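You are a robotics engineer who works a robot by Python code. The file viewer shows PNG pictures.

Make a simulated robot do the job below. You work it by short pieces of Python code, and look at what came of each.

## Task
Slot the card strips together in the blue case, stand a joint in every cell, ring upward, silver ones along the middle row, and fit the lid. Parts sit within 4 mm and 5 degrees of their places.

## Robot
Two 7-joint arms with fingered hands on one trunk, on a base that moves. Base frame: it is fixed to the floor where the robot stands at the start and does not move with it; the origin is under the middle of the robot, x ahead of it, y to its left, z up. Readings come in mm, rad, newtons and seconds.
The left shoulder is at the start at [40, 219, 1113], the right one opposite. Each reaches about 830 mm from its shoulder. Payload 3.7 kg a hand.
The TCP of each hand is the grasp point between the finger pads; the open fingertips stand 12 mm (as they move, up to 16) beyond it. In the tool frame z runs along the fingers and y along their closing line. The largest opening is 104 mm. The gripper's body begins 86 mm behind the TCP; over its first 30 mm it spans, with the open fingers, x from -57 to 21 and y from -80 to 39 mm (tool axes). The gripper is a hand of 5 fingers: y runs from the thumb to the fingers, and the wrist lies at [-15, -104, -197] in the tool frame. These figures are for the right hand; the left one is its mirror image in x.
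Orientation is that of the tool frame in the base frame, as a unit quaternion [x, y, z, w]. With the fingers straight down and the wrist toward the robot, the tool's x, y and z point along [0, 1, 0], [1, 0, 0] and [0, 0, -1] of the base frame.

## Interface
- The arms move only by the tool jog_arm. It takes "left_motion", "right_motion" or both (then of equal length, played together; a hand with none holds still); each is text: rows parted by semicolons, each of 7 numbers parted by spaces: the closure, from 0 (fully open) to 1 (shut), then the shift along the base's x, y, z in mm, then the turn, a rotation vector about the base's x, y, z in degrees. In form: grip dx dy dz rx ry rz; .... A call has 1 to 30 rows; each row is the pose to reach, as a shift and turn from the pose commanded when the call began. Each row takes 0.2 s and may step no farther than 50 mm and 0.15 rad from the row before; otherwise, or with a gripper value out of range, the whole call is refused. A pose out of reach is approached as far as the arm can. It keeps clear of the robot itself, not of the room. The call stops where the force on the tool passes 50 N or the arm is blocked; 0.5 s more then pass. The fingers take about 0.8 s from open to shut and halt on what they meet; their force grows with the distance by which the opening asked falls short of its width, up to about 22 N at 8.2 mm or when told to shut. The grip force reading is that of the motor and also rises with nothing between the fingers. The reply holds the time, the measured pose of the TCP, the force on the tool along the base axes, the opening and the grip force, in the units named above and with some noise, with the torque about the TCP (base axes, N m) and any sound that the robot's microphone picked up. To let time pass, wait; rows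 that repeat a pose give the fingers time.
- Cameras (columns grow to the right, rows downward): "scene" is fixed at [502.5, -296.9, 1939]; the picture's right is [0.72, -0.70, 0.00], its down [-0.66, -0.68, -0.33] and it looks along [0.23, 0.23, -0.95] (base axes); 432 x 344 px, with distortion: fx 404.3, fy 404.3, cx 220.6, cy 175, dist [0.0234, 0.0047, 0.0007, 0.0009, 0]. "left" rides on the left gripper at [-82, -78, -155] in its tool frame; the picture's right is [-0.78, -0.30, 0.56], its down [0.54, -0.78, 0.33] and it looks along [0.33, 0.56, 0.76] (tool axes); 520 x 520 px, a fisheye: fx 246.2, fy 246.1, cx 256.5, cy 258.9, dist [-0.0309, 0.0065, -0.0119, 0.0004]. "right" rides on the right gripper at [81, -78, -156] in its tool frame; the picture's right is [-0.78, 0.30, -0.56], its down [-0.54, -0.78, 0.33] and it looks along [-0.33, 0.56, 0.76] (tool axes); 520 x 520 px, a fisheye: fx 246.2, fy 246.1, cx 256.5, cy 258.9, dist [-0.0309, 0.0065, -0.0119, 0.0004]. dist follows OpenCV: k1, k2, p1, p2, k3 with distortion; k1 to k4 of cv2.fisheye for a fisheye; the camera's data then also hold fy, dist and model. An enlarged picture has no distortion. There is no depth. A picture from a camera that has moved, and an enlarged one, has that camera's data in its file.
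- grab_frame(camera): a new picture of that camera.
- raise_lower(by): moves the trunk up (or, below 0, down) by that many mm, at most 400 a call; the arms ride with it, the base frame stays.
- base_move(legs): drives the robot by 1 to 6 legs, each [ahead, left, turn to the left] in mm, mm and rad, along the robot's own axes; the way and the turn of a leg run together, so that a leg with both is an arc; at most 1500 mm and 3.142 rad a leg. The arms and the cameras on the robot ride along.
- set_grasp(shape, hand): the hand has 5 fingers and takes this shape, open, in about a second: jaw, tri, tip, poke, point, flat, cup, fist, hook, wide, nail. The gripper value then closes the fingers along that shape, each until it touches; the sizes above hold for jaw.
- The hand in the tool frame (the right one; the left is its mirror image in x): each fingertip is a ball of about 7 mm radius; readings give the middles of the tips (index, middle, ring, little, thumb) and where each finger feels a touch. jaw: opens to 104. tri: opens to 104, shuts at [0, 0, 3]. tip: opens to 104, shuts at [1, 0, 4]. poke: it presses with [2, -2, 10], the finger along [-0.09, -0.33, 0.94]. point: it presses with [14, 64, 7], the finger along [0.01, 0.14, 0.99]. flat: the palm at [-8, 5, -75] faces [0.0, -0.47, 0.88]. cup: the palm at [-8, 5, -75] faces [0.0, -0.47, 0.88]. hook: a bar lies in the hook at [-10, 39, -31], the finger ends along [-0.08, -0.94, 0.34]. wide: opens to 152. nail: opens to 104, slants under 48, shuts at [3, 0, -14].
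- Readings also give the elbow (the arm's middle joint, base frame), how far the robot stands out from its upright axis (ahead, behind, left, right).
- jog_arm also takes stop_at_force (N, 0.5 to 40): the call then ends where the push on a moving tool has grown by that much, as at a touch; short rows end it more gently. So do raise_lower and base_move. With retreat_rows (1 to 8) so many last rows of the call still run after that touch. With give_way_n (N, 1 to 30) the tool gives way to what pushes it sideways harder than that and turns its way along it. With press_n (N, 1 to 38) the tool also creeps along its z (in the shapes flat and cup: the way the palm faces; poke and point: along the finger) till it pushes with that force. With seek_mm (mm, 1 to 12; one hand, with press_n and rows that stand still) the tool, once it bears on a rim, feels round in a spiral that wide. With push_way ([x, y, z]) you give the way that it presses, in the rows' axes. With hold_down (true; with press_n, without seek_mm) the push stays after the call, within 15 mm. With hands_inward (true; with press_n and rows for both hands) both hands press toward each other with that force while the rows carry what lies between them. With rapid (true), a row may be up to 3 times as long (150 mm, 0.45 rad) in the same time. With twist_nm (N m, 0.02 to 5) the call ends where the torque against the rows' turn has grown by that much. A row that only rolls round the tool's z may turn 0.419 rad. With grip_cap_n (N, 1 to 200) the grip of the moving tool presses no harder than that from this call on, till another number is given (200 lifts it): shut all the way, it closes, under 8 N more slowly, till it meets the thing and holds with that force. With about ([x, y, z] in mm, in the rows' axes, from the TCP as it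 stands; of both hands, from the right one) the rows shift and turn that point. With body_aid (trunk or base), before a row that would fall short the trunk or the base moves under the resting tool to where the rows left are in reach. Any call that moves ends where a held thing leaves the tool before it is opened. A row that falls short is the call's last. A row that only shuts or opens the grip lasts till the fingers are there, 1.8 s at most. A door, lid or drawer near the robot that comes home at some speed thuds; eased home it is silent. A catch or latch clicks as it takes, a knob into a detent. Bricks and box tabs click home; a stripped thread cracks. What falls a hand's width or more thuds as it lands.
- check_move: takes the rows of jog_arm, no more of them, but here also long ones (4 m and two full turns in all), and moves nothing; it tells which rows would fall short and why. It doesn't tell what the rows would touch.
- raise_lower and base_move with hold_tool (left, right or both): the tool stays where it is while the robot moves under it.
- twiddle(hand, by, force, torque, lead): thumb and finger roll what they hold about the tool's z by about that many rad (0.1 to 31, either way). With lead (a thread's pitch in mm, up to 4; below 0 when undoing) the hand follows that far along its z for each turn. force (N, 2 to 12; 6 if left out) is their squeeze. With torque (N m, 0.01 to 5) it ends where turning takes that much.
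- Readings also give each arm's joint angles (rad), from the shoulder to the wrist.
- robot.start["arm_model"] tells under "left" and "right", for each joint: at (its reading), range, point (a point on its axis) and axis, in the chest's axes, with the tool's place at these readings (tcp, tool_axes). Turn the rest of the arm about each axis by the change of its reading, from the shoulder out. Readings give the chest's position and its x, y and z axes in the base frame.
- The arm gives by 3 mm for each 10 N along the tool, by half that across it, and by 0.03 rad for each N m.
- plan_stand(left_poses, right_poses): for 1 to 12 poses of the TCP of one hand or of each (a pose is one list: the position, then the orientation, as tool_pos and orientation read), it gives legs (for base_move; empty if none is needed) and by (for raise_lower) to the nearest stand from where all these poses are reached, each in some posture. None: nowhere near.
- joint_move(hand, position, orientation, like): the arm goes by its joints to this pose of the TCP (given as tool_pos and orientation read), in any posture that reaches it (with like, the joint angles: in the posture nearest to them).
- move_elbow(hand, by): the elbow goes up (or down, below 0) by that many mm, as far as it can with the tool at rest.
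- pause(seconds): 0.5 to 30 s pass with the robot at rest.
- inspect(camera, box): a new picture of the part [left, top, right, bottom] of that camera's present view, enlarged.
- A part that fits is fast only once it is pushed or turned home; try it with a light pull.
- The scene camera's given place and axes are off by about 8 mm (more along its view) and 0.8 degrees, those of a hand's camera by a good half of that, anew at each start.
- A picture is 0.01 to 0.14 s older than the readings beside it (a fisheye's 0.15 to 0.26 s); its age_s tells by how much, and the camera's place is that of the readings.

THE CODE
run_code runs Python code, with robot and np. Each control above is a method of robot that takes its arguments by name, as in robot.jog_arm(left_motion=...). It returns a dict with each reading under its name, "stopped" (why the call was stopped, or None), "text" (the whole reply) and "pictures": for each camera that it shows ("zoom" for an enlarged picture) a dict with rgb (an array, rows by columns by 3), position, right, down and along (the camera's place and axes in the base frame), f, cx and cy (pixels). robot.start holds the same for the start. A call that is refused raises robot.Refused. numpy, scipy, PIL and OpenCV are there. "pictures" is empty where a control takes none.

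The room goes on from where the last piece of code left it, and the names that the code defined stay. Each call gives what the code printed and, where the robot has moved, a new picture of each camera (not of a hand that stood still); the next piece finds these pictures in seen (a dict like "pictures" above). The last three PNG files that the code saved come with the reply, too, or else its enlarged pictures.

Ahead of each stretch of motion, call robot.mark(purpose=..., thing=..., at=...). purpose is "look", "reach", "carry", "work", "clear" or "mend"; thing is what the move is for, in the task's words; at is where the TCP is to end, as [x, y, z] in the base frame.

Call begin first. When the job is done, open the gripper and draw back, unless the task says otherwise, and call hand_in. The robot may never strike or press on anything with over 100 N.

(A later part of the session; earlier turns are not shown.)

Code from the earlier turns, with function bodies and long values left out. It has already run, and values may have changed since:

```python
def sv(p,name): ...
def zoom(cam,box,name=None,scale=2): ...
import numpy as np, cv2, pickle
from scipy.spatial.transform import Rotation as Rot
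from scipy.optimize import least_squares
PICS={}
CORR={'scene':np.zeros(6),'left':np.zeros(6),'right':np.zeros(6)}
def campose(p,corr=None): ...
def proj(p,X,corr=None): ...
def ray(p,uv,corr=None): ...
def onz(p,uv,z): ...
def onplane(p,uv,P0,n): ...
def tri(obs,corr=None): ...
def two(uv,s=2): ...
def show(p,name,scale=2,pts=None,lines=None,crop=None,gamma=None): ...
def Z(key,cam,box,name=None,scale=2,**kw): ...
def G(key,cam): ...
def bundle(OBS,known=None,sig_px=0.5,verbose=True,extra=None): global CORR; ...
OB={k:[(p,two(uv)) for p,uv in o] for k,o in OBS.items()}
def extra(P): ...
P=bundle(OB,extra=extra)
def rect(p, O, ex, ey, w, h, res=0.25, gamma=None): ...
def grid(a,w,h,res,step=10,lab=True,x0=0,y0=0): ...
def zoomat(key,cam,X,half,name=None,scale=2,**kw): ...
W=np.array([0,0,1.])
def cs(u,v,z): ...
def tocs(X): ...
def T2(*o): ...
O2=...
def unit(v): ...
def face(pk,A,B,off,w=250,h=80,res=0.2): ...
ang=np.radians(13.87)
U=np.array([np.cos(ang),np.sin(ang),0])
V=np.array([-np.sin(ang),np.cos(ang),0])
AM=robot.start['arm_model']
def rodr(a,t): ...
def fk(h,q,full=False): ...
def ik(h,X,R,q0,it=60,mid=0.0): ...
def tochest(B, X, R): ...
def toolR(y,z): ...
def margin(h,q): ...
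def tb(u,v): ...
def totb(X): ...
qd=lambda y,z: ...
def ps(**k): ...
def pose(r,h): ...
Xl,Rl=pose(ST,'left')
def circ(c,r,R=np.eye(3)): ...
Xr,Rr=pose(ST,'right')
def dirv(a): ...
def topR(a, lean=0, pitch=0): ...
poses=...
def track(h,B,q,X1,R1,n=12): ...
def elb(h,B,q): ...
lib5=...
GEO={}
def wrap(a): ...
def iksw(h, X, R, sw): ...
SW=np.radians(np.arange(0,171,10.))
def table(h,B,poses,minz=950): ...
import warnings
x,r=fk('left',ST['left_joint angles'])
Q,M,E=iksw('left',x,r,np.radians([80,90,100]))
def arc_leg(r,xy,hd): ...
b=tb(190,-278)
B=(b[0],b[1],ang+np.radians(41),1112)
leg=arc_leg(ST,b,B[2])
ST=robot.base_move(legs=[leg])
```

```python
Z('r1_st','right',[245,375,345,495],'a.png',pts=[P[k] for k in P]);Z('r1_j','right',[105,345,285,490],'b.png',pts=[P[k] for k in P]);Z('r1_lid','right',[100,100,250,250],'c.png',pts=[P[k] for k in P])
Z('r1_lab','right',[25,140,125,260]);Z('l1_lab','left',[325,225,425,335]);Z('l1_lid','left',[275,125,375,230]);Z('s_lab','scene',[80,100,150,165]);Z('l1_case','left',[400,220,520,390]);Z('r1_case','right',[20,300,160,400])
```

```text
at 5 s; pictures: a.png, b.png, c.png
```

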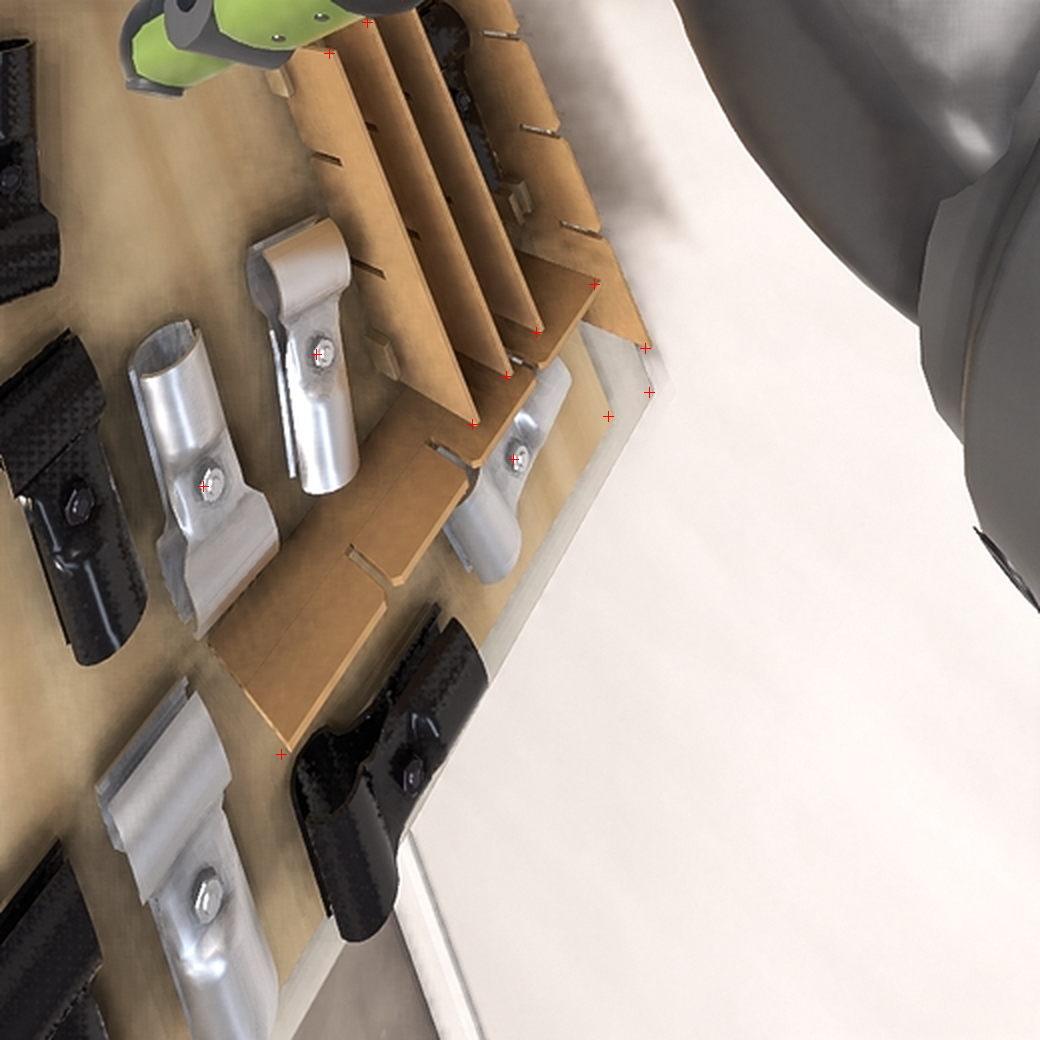

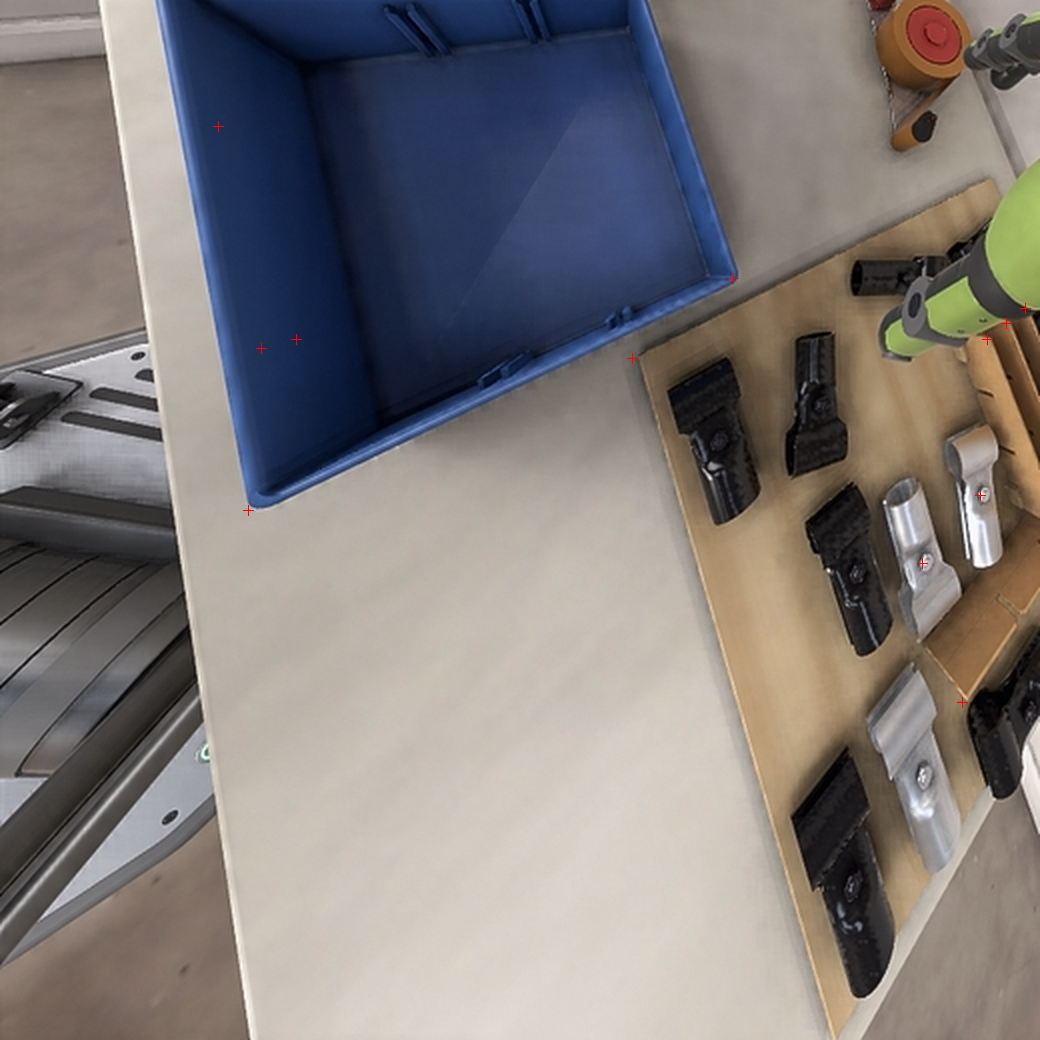

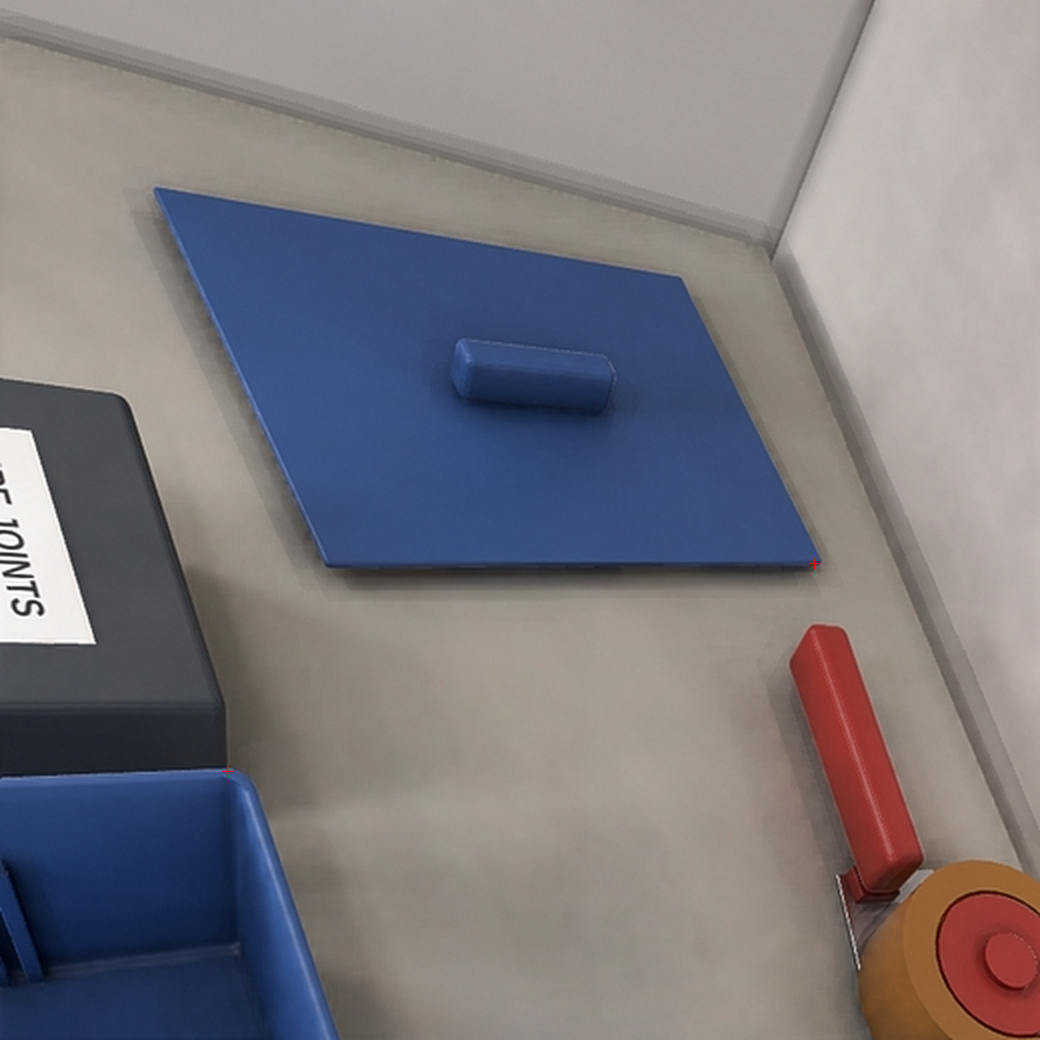

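```python
show('r1_lab','a.png');show('l1_lab','b.png');show('s_lab','c.png')
```

```text
at 5 s; pictures: a.png, b.png, c.png
```

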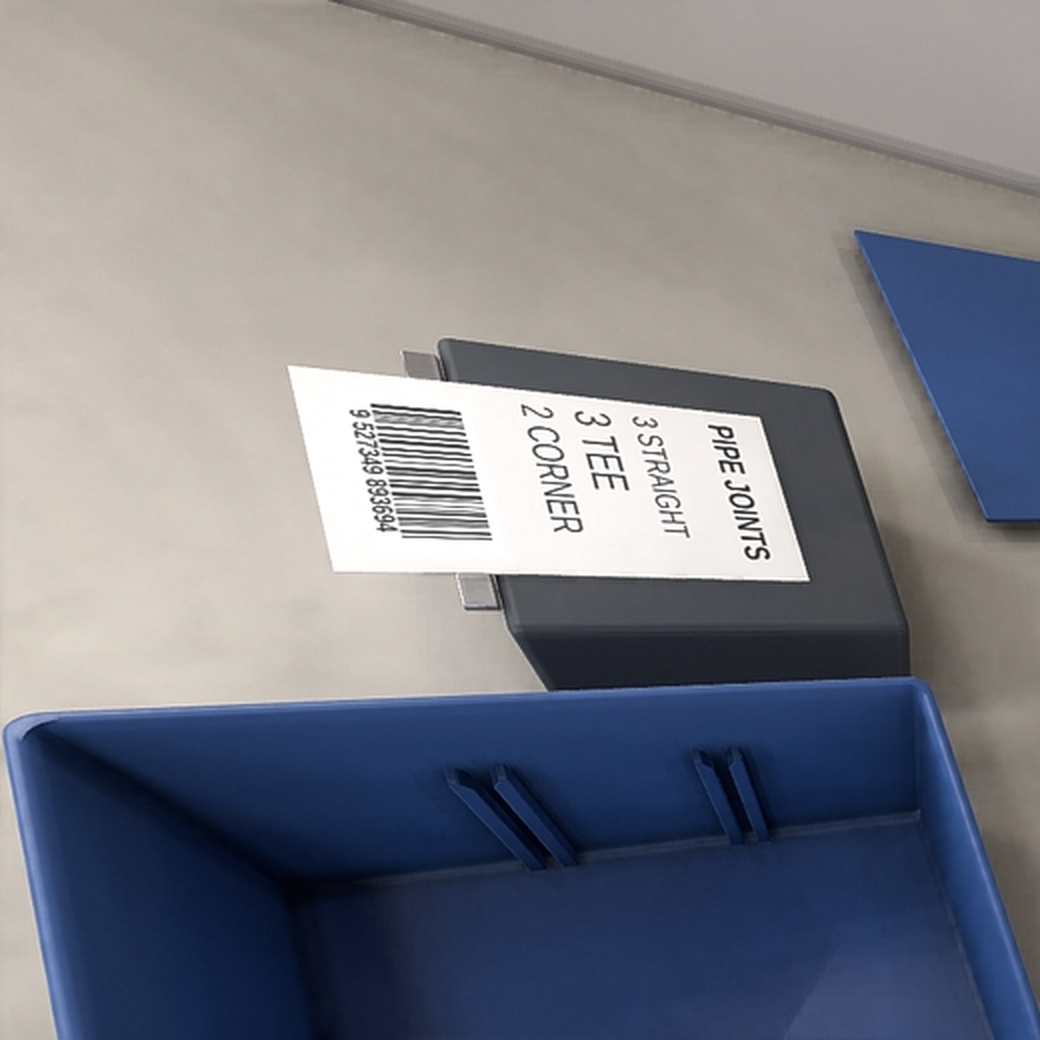

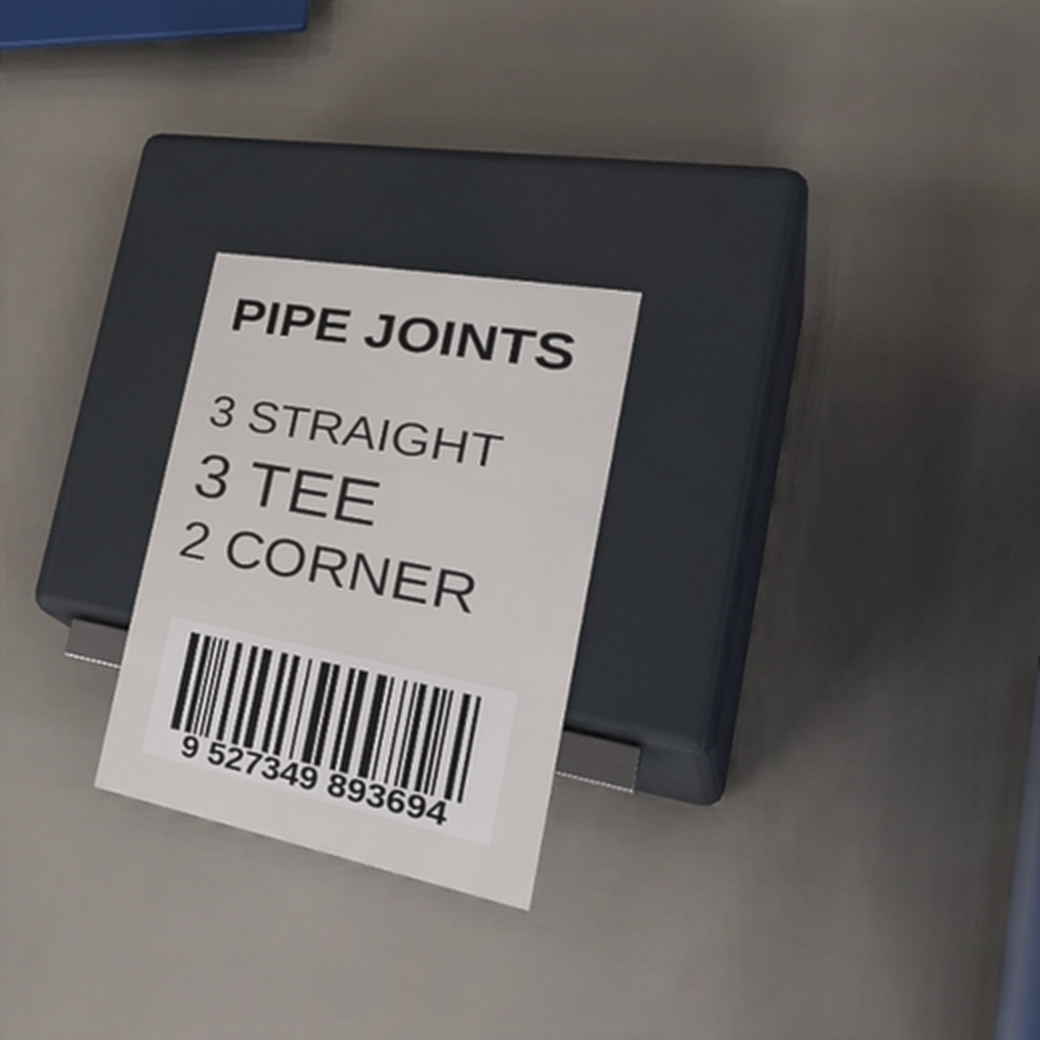

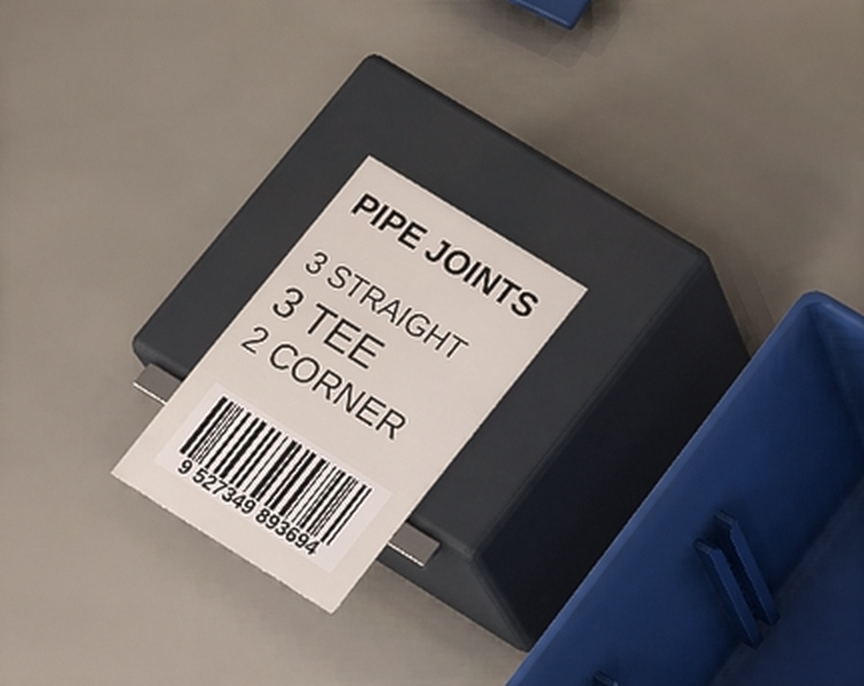

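```python
lib6=r'''
from scipy.sparse import lil_matrix
def gkey(p): return (p['cam'],)+tuple(np.round(p['position'],1))+tuple(np.round(p['along'],3))
def rawray(p,uv):
    q={k:v for k,v in p.items() if k!='dpose'}; z={p['cam']:np.zeros(6)}
    R,t=campose(q,z); t_,d=ray(q,uv,z); return R,t,R.T@d
def bundle2(OBS,FIX=[],extra=None,sig=0.4,verbose=True,cur=None,sigstand=(3,0.005)):
    # FIX: list of (pic,uv,X,sigma)
    cams=['scene','left','right']; names=list(OBS)
    rows=[(i,PICS[p],uv,sig,None) for i,n in enumerate(names) for p,uv in OBS[n]]+[(-1,PICS[p],uv,s,X) for p,uv,X,s in FIX]
    groups=sorted({gkey(r[1]) for r in rows if r[1]['cam']!='scene' and r[0]>=0})
    stands=sorted({r[1].get('stand',0) for r in rows if r[1]['cam']!='scene'}-{cur})
    raw=[rawray(r[1],r[2]) for r in rows]; R0=np.array([a[0] for a in raw]); t0=np.array([a[1] for a in raw]); d0=np.array([a[2] for a in raw])
    ci=np.array([cams.index(r[1]['cam']) for r in rows]); pi=np.array([r[0] for r in rows])
    gi=np.array([groups.index(gkey(r[1])) if (r[0]>=0 and r[1]['cam']!='scene') else -1 for r in rows])
    si=np.array([stands.index(r[1].get('stand',0)) if (r[0]>=0 and r[1]['cam']!='scene' and r[1].get('stand',0) in stands) else -1 for r in rows])
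    sg=np.array([r[3] for r in rows]); XF=np.array([r[4] if r[4] is not None else np.zeros(3) for r in rows])
    X0=np.array([tri(OBS[n])[0] for n in names]); ng,ns=len(groups),len(stands)
    pri=np.r_[np.r_[6,6,10,[0.01]*3],np.tile(np.r_[3,3,5,[0.005]*3],2),np.tile(np.r_[[0.35]*3,[0.0012]*3],ng),np.tile([sigstand[0],sigstand[0],sigstand[1]],ns)]
    npar=len(pri); x0=np.r_[np.zeros(npar),X0.ravel()]; PV=np.array([250.,-220,0])
    def parts(x):
        return x[:18].reshape(3,6),np.r_[x[18:18+6*ng].reshape(-1,6),np.zeros((1,6))],np.r_[x[18+6*ng:npar].reshape(-1,3),np.zeros((1,3))],x[npar:].reshape(-1,3)
    def res(x):
        c,g,s,X=parts(x)
        t=t0+np.einsum('nij,nj->ni',R0,c[ci,:3]); d=np.einsum('nij,nj->ni',R0,Rot.from_rotvec(c[ci,3:]).apply(d0))
        t=t+g[gi,:3]; d=Rot.from_rotvec(g[gi,3:]).apply(d)
        rz=Rot.from_rotvec(s[si,2:3]*[0,0,1]); t=rz.apply(t-PV)+PV+np.c_[s[si,:2],np.zeros(len(si))]; d=rz.apply(d)
        Pn=np.where((pi>=0)[:,None],X[pi],XF); v=Pn-t; e=(v-d*(v*d).sum(1)[:,None])/sg[:,None]
        e=e/((1+(e**2).sum(1)/4)**0.25)[:,None]
        r=np.r_[x[:npar]/pri,e.ravel()]
        if extra: r=np.r_[r,extra(dict(zip(names,X)))]
        return r
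    sol=least_squares(res,x0,x_scale=np.r_[pri,np.ones(X0.size)],method='lm')
    c,g,s,X=parts(sol.x)
    for i,k in enumerate(cams): CORR[k]=c[i].copy()
    for p in PICS.values():
        if p['cam']=='scene': continue
        p.pop('dpose',None); k=gkey(p); gg=g[groups.index(k)] if k in groups else np.zeros(6)
        ss=s[stands.index(p.get('stand',0))] if p.get('stand',0) in stands else np.zeros(3)
        R,t=campose(p); rz=Rot.from_rotvec([0,0,ss[2]]); t2=rz.apply(t+gg[:3]-PV)+PV+[ss[0],ss[1],0]
        p['dpose']=np.r_[t2-t,(rz*Rot.from_rotvec(gg[3:])).as_rotvec()]
    out=dict(zip(names,X))
    cov=np.linalg.inv(sol.jac.T@sol.jac); sd=np.sqrt(np.diag(cov))
    if verbose:
        for k in cams: print(k,CORR[k][:3],np.degrees(CORR[k][3:]).round(2).tolist())
        print('stands',stands,s[:-1,:2],np.degrees(s[:-1,2]).round(2).tolist())
        print('groups',np.abs(g[:,:3]).max().round(2),np.abs(g[:,3:]).max().round(4))
        if verbose>1:
            for i,n in enumerate(names): print(n,out[n],'sd',sd[npar+3*i:npar+3*i+3],tri(OBS[n])[1])
        for p,uv,Xf,s_ in FIX:
            q={k:v for k,v in PICS[p].items() if k!='dpose'}; t,d=ray(q,uv); v=Xf-t; print('fix',p,v-d*(v@d))
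    return out
STAND=1
def Z(key,cam,box,name=None,scale=2,**kw):
    r=robot.inspect(camera=cam,box=[int(round(x)) for x in box])
    p=dict(r['pictures']['zoom']); p['cam']=cam; p['stand']=STAND; PICS[key]=p
    if name: show(p,name,scale,**kw)
    return p
def G(key,cam):
    r=robot.grab_frame(camera=cam); p=dict(r['pictures'][cam]); p['cam']=cam; p['stand']=STAND; PICS[key]=p; return p
'''
exec(lib6)
for k in PICS:
    if k[:3] in ('r1_','l1_'): PICS[k]['stand']=1
def add(n,*o):
    OB.setdefault(n,[]); OB[n]+= [(p,two(uv)) for p,uv in o]
for k in ('case_fl','case_fr','case_nr'): OB.pop(k,None)
add('pl_fl',('r1_lab',(760,417)),('l1_lab',(217,252)),('s_lab',(370,155)))
add('pl_fr',('r1_lab',(809,582)),('l1_lab',(643,293)),('s_lab',(588,290)))
add('pl_nr',('r1_lab',(332,571)),('l1_lab',(529,911)),('s_lab',(333,613)))
add('pl_nl',('r1_lab',(288,365)),('l1_lab',(95,786)),('s_lab',(111,472)),('hl_l',(531,968)))
add('lid_c',('r1_lid',(819,562)))
add('lid_fl',('r1_lid',(681,278)),('A3',(390,79)))
add('lid_nl',('r1_lid',(155,188)),('A3',(108,465)))
add('lid_nr',('r1_lid',(327,565)),('A3',(455,629)),('l1_lab',(304,27)))
add('S1_r',('r1_st',(478,423)));add('S2_r',('r1_st',(512,376)));add('S3_r',('r1_st',(542,332)))
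add('Lc_f',('r1_st',(600,283)));add('Lc_n',('r1_st',(290,750)));add('Lb_r',('r1_st',(649,347)))
add('nut1',('r1_st',(323,352)));add('nut2',('r1_st',(520,458)));add('nut3',('r1_st',(211,484)))
add('board_nl',('r1_j',(641,356)))
for k in ('rLnf_t','rLff_b','rLfn_b','floor_fl','rLff_t'): add(k,*O2[k])
add('floor_fl',('r1_lab',(919,815)))
FIX=[]
tl=np.array([-0.8,58.3,2.9]); FIX.append(('hl_l',two((624,286)),Xl+Rl@tl,1.0))
FIX.append(('hr_r',two((433,304)),Xr+Rr@np.array([-9.1,59.2,4.2]),1.0)); FIX.append(('hr_r',two((374,262)),Xr+Rr@np.array([8.9,57.8,2.6]),1.0))
def extra(P):
    zs=[P[k][2] for k in P if k[:2] in('Lb','Lc','S1','S2','S3')]
    r=list((np.array(zs)-np.mean(zs))/0.4)
    zs=[P[k][2] for k in P if k[:3]=='lid']; r+=list((np.array(zs)-np.mean(zs))/0.7)
    r.append((P['board_nl'][2]-P['board_fr'][2])/0.7)
    return r
P_old=dict(P)
P=bundle2(OB,FIX,extra,verbose=2,cur=1)
```

```text
scene [2.4 6.8 0.3] [0.35, -0.24, -0.24]
left [-4.9 -1.  -5.8] [-0.06, 0.29, 0.43]
right [-0.8 -1.8  3.2] [0.07, -0.24, 0.01]
stands [0] [[ 0.8 -1.7]] [0.11]
groups 0.19 0.0007
Lb_l [1090.1 -111.1  874.3] sd [4.6 1.5 4.4] [0.6, 0.3, 0.3]
Lb_r [1140.4 -329.5  874.6] sd [5.2 2.3 4.4] [0.7, 0.4, 0.6, 0.8]
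S1_l [ 975.3 -136.2  874.8] sd [3.8 1.3 4.4] [0.2, 0.4, 0.4]
S1_r [1014.5 -301.8  874.5] sd [4.2 2.1 4.4] [0.7, 0.1, 0.5, 0.1]
S2_l [1001.9 -130.   874.7] sd [3.9 1.4 4.4] [0.2, 0.3, 0.1]
S2_r [1040.5 -295.8  874.7] sd [4.4 2.1 4.4] [0.4, 0.3, 0.6, 0.2]
S3_l [1028.1 -124.1  874.7] sd [4.1 1.4 4.4] [0.3, 0.6, 0.8]
S3_r [1066.1 -289.4  874.6] sd [4.6 2.1 4.4] [0.6, 0.2, 0.6, 0.3]
Lc_f [1114.7 -289.7  874.3] sd [4.9 2.1 4.4] [0.3, 0.5, 0.2, 0.4]
Lc_n [ 896.8 -342.8  874.6] sd [3.5 2.3 4.4] [0.1, 0.5, 0.3, 0.1]
lab_tl [546.2  90.5 882.9] sd [1.2 1.6 4.5] [0.1, 0.2, 0.1]
lab_tr [572.5 -15.9 882.7] sd [1.4 1.2 4.5] [0.1, 0.4, 0.5]
lab_br [572.1 -15.  854.4] sd [1.4 1.2 4.7] [0.1, 0.1, 0.0]
board_nl [710.4 -72.8 814.1] sd [2.  1.  4.9] [0.8, 0.6, 0.5, 0.8]
board_fr [1162.5 -391.   814.7] sd [5.5 2.7 4.9] [0.5, 0.3, 0.7]
tab_fr [1210.6 -405.2  806.1] sd [5.9 2.9 5. ] [0.1, 0.1, 0.2]
nut1 [ 958.2 -258.7  844.4] sd [3.8 1.8 4.7] [0.2, 0.5, 0.5, 0.2]
nut2 [1060.3 -349.3  843.8] sd [4.7 2.4 4.7] [0.3, 0.3, 0.5, 0.3]
nut3 [ 895.  -275.6  843.8] sd [3.4 1.9 4.7] [0.3, 0.2, 0.1, 0.0]
lid_c [952.4 432.5 816.3] sd [3.3 4.2 5. ] [0.2, 0.4, 0.2]
pl_fl [652.1 327.1 882. ] sd [1.4 3.1 4.6] [0.1, 0.1, 0.2]
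pl_fr [669.2 253.2 881.7] sd [1.5 2.5 4.5] [0.1, 0.2, 0.2]
pl_nr [559.1 227.1 881.8] sd [1.1 2.3 4.6] [0.1, 0.1, 0.2]
pl_nl [541.9 300.7 881.8] sd [1.1 2.8 4.6] [0.2, 0.2, 0.1, 0.1]
lid_fl [896.4 603.8 816.5] sd [2.9 5.4 5. ] [0.1, 0.1]
lid_nl [674.4 528.9 816.5] sd [1.6 4.6 5. ] [0.0, 0.0]
lid_nr [731.8 358.3 816.3] sd [1.8 3.4 5. ] [0.6, 0.6, 0.1]
rLnf_t [600.4 158.9 883.8] sd [1.3 2.  4.5] [0.5, 0.0, 0.5]
rLff_b [652.6 171.5 814.4] sd [1.5 2.1 5. ] [0.1, 0.0, 0.1]
rLfn_b [642.2 169.7 813.3] sd [1.4 2.1 5. ] [0.2, 0.1, 0.1]
floor_fl [703.  188.3 813.2] sd [1.7 2.2 5. ] [0.1, 0.4, 0.4]
rLff_t [652.4 170.9 885.1] sd [1.6 2.2 4.6] [0.4, 0.4]
fix hl_l [0.6 1.  1. ]
fix hr_r [-0.2  0.  -0.2]
fix hr_r [-0.2 -0.3 -0.1]
at 5 s; pictures: none, as the robot has not moved
```

```python
print('back edge',[totb(onz('A4',two(uv),805)) for uv in [(260,2),(860,330)]], 'wall foot',[totb(onz('A4',two(uv),805)) for uv in [(330,2),(860,290)]])
for uv in [(300,5),(432,75),(420,55)]: print('shelf',onplane('scene0',uv,tb(1090,0),U))
def Bof(r):
    c=r['chest position']; a=r['chest axes']; return (c[0],c[1],np.arctan2(a[1][0],a[0][0]) if abs(np.arctan2(a[1][0],a[0][0])-r['robot x, y, heading'][2])<0.05 else np.arctan2(a[0][1],a[0][0]),c[2])
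B=Bof(ST); print(B)
def fkw(h,B,q):
    x,r,pts,_=fk(h,q,True); Rz=rodr([0,0,1],B[2]); o=np.array([B[0],B[1],B[3]]); return Rz@x+o,Rz@r,pts@Rz.T+o
print(fkw('right',B,ST['right_joint angles'])[0],ST['right_tool_pos'])
Lc=(P['Lc_f']+P['Lc_n'])/2; eLc=unit((P['Lc_f']-P['Lc_n'])*[1,1,0]); aLc=np.degrees(np.arctan2(eLc@V,eLc@U)); print(totb(Lc),aLc)
Rg=topR(90+aLc,12); Xg=Lc-22*eLc; Xh=Xg+[0,0,95]-15*U
Q,M,E=iksw('right',*tochest(B,Xh,Rg),np.radians([60,70,80,90,100])); print(Q[:,0].round(2).tolist(),M[:,0].round(2).tolist())
q1=Q[2,0]; q0=np.array(ST['right_joint angles'])
for s in np.linspace(0,1,9):
    x,r,pts=fkw('right',B,q0+s*(q1-q0)); print(np.r_[totb(x),x[2]],np.r_[totb(pts[3]),pts[3][2]],np.r_[totb(pts[5]),pts[5][2]])
```

```text
back edge [array([1088.1,  124.9]), array([1084.3, -179.4])] wall foot [array([1104.3,   98.9]), array([1101.1, -169.8])]
shelf [1107.    63.6 1178.3]
shelf [1187.  -260.4 1159.4]
shelf [1175.8 -214.8 1197.4]
(253.9, -218.0, np.float64(0.9663458307744799), 1112.0)
[ 815.7   -2.4 1104.3] [817.5, -1.1, 1102.3]
[ 900.6 -548.1] -0.17822580763944915
[[-0.56, 1.36, 1.07, 1.17, 1.81, -1.65, -1.41], [-1.01, 1.39, 1.36, 1.17, 1.95, -1.56, -1.44], [-1.53, 1.39, 1.73, 1.17, 2.1, -1.47, -1.48], [-1.99, 1.36, 2.03, 1.17, 2.25, -1.39, -1.54], [-2.33, 1.31, 2.22, 1.17, 2.41, -1.32, -1.61]] [0.35, 0.15, -0.37, -0.84, -1.18]
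[ 791.3 -197.9 1104.3] [ 581.4 -535.5 1311.3] [ 722.7 -278.5 1301.4]
[ 764.  -101.4 1154.3] [ 608.  -539.3 1275.1] [ 750.7 -283.  1284.3]
[ 807.2  -79.6 1247. ] [ 625.  -548.2 1237.1] [ 780.9 -301.1 1264.5]
[ 914.  -144.1 1302.5] [ 632.1 -562.2 1200.3] [ 810.7 -333.  1241.8]
[1024.4 -269.  1270.5] [ 629.8 -580.6 1167.1] [ 836.8 -378.6 1217.2]
[1074.4 -403.1 1163.7] [ 618.8 -602.4 1140.2] [ 855.2 -436.7 1193.1]
[1043.4 -499.  1042.2] [ 600.3 -626.1 1121.5] [ 862.4 -504.7 1173.5]
[ 959.2 -541.   968.1] [ 576.1 -649.9 1112.7] [ 856.3 -578.7 1163.1]
[ 863.2 -549.3  970.1] [ 548.  -671.8 1114.6] [ 836.3 -653.3 1166.3]
at 5 s; pictures: none, as the robot has not moved
```

```python
X,e=T2(('t3',(405,48)),('t1',(612,55))); print(totb(X),X[2],e)
for uv in [(172,470),(405,48),(38,430),(190,5)]:
    X=onplane('t3',two(uv),tb(1100,0),U); print(uv,totb(X),X[2])
Z('sh','scene',[280,0,432,110],'a.png')
```

```text
[1107.7 -401.4] 1283.9340351781918 [0.4, 0.4]
(172, 470) [1100.   291.7] 1286.524348438826
(405, 48) [1100.  -398.1] 1283.8249696267114
(38, 430) [1100.   290.3] 1399.8187406410827
(190, 5) [1100.  -233.2] 1404.7961303274963
at 5 s; pictures: a.png
```

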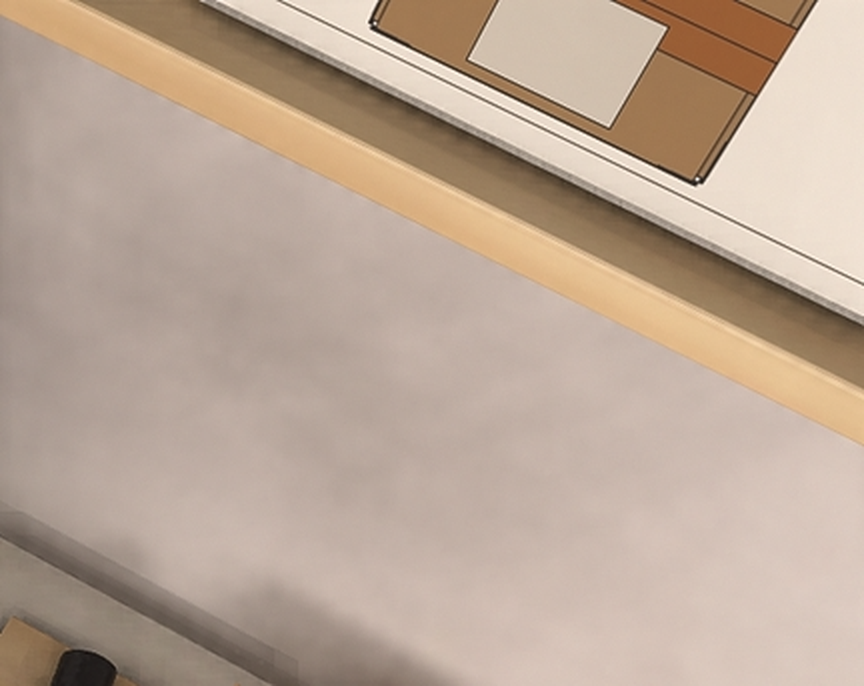

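```python
HP=np.array([[0,0,10],[0,65,5],[0,-68,5],[81,-78,-156],[100,-95,-165],[-58,0,-80],[24,40,-80],[-15,-104,-197]],float)
def handpts(h,x,r): return (HP*([1,1,1] if h=='right' else [-1,1,1]))@r.T+x
def evalj(h,q0,q1):
    xs=[];hp=[];el=[]
    for s in np.linspace(0,1,17):
        x,r,pts=fkw(h,B,q0+s*(q1-q0)); xs.append(x); hp.append(handpts(h,x,r)); el.append(pts[3])
    xs=np.array(xs); hp=np.concatenate(hp); d=unit(xs[-1]-xs[0]); v=xs-xs[0]; t=np.clip(v@d,0,np.linalg.norm(xs[-1]-xs[0])); dev=np.linalg.norm(v-t[:,None]*d,axis=1).max()
    return dev,(hp@U).max(),hp[:,2].max(),hp[:,2].min(),np.array(el)[:,2].min()
out=[]
for u in (650,720,790):
  for v in (-350,-450,-550):
    for a in (30,60,90):
      for lean in (0,15):
        X=tb(u,v)+985*W; R=topR(a,lean); sws=np.arange(40,111,10)
        o=iksw('right',*tochest(B,X,R),np.radians(sws))
        if o is None: continue
        for i,sw in enumerate(sws):
            if o[1][i,0]>0.15:
                out.append((evalj('right',q0,o[0][i,0]),u,v,a,lean,sw,o[0][i,0]))
out.sort(key=lambda x:x[0][0])
for o in out[:25]: print(np.array(o[0]),o[1:6],o[6].round(2).tolist())
print(len(out))
```

```text
[ 209.7  925.2 1364.   975.9 1107.2] (790, -350, 30, 15, np.int64(80)) [-0.47, 1.53, 0.74, 2.16, 1.08, -1.48, 0.64]
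[ 210.4  908.2 1360.3  975.7 1064.5] (720, -350, 90, 15, np.int64(70)) [-0.91, 1.28, 1.3, 2.15, 1.75, -1.29, -0.6]
[ 212.   909.3 1359.8  975.4 1066.1] (720, -350, 60, 0, np.int64(70)) [-0.89, 1.3, 1.28, 2.16, 1.62, -1.33, 0.03]
[ 212.9  894.7 1358.4  975.3 1065.3] (650, -350, 90, 0, np.int64(70)) [-0.98, 1.25, 1.38, 2.21, 1.94, -1.4, -0.45]
[ 213.5  875.  1355.5  975.7 1062.5] (720, -350, 60, 15, np.int64(70)) [-0.83, 1.3, 1.23, 2.33, 1.35, -1.38, 0.1]
[ 215.4  881.4 1356.6  975.4 1064.5] (720, -350, 30, 0, np.int64(70)) [-0.77, 1.32, 1.18, 2.33, 1.28, -1.49, 0.7]
[ 217.4  933.9 1369.7  975.8 1066. ] (790, -350, 60, 15, np.int64(70)) [-0.52, 1.37, 0.89, 2.07, 1.34, -1.32, -0.06]
[ 222.   916.  1367.9  975.6 1021.9] (720, -450, 60, 15, np.int64(60)) [-0.93, 1.01, 1.48, 2.25, 1.5, -1.45, -0.28]
[ 223.9  945.2 1372.1  975.6 1067.9] (790, -350, 30, 0, np.int64(70)) [-0.42, 1.39, 0.8, 2.07, 1.25, -1.42, 0.55]
[ 224.6  949.9 1374.9  975.4 1070.6] (720, -350, 90, 0, np.int64(70)) [-0.69, 1.37, 1.06, 1.94, 1.92, -1.43, -0.59]
[ 224.9  920.2 1371.7  975.3 1023.8] (720, -450, 30, 0, np.int64(60)) [-0.92, 1.04, 1.47, 2.26, 1.39, -1.53, 0.32]
[ 226.4  888.7 1371.4  975.6 1020.9] (720, -350, 60, 15, np.int64(60)) [-0.39, 1.22, 0.89, 2.33, 1.3, -1.54, 0.06]
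[ 226.5  902.8 1373.8  975.2 1024.9] (650, -350, 90, 0, np.int64(60)) [-0.55, 1.2, 1.07, 2.21, 1.87, -1.55, -0.4]
[ 228.9  943.7 1371.1  975.1 1027.6] (650, -450, 90, 0, np.int64(60)) [-0.96, 1.02, 1.51, 2.1, 2.01, -1.66, -0.7]
[ 229.4  919.5 1375.6  975.6 1024.6] (720, -350, 90, 15, np.int64(60)) [-0.49, 1.22, 0.99, 2.15, 1.67, -1.45, -0.58]
[ 230.5  898.1 1378.3  975.3 1023. ] (720, -350, 30, 0, np.int64(60)) [-0.32, 1.24, 0.82, 2.33, 1.22, -1.65, 0.65]
[ 232.   920.7 1379.   975.3 1026.2] (720, -350, 60, 0, np.int64(60)) [-0.45, 1.23, 0.95, 2.16, 1.54, -1.49, 0.03]
[ 233.4  969.2 1378.2  975.8 1070.9] (790, -350, 90, 15, np.int64(70)) [-0.55, 1.39, 0.91, 1.87, 1.75, -1.3, -0.75]
[ 234.7  957.3 1372.8  975.5 1027.8] (720, -450, 90, 15, np.int64(60)) [-0.92, 1.06, 1.46, 2.04, 1.84, -1.52, -0.89]
[ 235.8  952.8 1376.5  975.3 1029. ] (720, -450, 60, 0, np.int64(60)) [-0.92, 1.07, 1.46, 2.06, 1.71, -1.51, -0.29]
[ 236.4  969.7 1378.7  975.6 1072.3] (790, -350, 60, 0, np.int64(70)) [-0.5, 1.4, 0.87, 1.88, 1.61, -1.32, -0.13]
[ 238.8  947.6 1379.4  975.8 1064.6] (790, -350, 30, 15, np.int64(70)) [0.15, 1.39, 0.21, 2.16, 1.01, -1.62, 0.56]
[ 246.3  954.1 1384.1  975.7 1024.7] (790, -450, 30, 15, np.int64(60)) [-0.6, 1.19, 1.1, 2.15, 1.07, -1.61, 0.24]
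[ 246.5  916.2 1389.5  975.3  984.3] (650, -450, 90, 15, np.int64(50)) [-0.8, 0.89, 1.51, 2.28, 1.86, -1.67, -0.77]
[ 247.1  906.3 1391.9  975.6  983.3] (720, -350, 60, 15, np.int64(50)) [-0.11, 1.11, 0.71, 2.33, 1.24, -1.69, 0.01]
107
at 5 s; pictures: none, as the robot has not moved
```

```python
def quat(R): return [float(x) for x in Rot.from_matrix(R).as_quat()]
def fl(X): return [float(x) for x in X]
def brief(r,h='right'):
    X,R=pose(r,h); E=np.array(r[h+'_elbow'])
    a=np.degrees(np.arctan2(R[:,1]@V,R[:,1]@U))
    print('t',r['time'],'stopped',r['stopped'],'| tcp uvz',np.r_[totb(X),X[2]],'case',tocs(X)[:2],'yaw %.1f'%a,'z-axis',np.round([R[:,2]@U,R[:,2]@V,R[2,2]],3).tolist(),'| F',r[h+'_wrist_force'],'M',r[h+'_moment'],'open',r[h+'_opening'],'gf',r[h+'_grasp_force'])
    print('   q',np.round(r[h+'_joint angles'],2).tolist(),'elbow',np.r_[totb(E),E[2]].round(),'chest z',r['chest position'][2],'tips',r[h+'_fingertips'])
    for line in r['text'].split('\n'):
        k=line.split(':')[0]
        if k not in ('time','trunk travel left (down, up)','robot x, y, heading','stands out','chest position','chest axes') and not any(k==s+'_'+t for s in('left','right') for t in ('tool_pos','orientation','wrist_force','moment','opening','grasp_force','shape','fingertips','joint angles','elbow')): print('   >',line)
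X=tb(725,-365)+1000*W; R=topR(80,12)
o=iksw('right',*tochest(B,X,R),np.radians([68])); q1=o[0][0,0]; print(q1.round(2).tolist(),evalj('right',q0,q1))
robot.mark(purpose='reach',thing='long card strip',at=fl(Xg))
try:
    ST=robot.joint_move(hand='right',position=fl(X),orientation=quat(R),like=fl(q1)); brief(ST)
except robot.Refused as e: print('refused',e)
```

```text
[-0.94, 1.28, 1.38, 2.14, 1.71, -1.35, -0.42] (np.float64(221.07724098757816), np.float64(912.8773279931855), np.float64(1365.7026813970942), np.float64(990.5661233700184), np.float64(1067.0516370851299))
t 9.8 stopped None | tcp uvz [ 723.9 -365.4 1000.4] case [  80.3 -267.2] yaw 79.9 z-axis [0.206, -0.036, -0.978] | F [0.3, -1.1, 0.2] M [-0.03, -0.03, 0.02] open 102.3 gf 0.0
   q [-0.92, 1.28, 1.37, 2.15, 1.71, -1.36, -0.4] elbow [ 530. -681. 1065.] chest z 1112.9 tips [[8.9, 57.8, 2.4], [-9.1, 59.2, 4.4], [-24.7, -6.8, -54.7], [-36.1, -8.1, -61.5], [-0.4, -60.5, 2.3]]
at 10 s; pictures: scene, right
```

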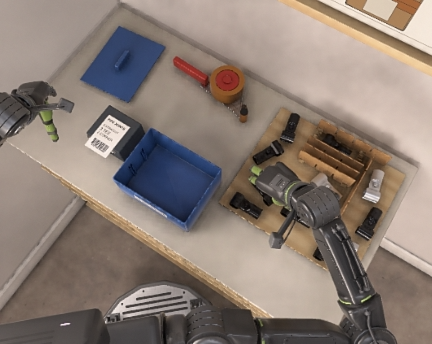

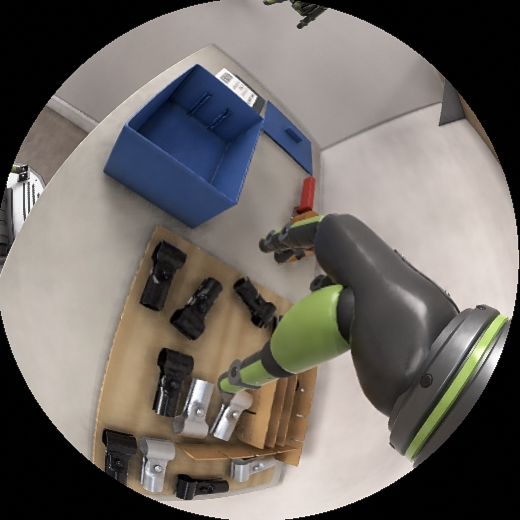

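```python
PP=[P[k] for k in P]
Z('r2_st','right',[170,385,315,485],'a.png',pts=PP);Z('r2_case','right',[140,55,320,250],'b.png',pts=PP);Z('s_h2','scene',[240,150,330,255],'c.png')
```

```text
at 10 s; pictures: a.png, b.png, c.png
```

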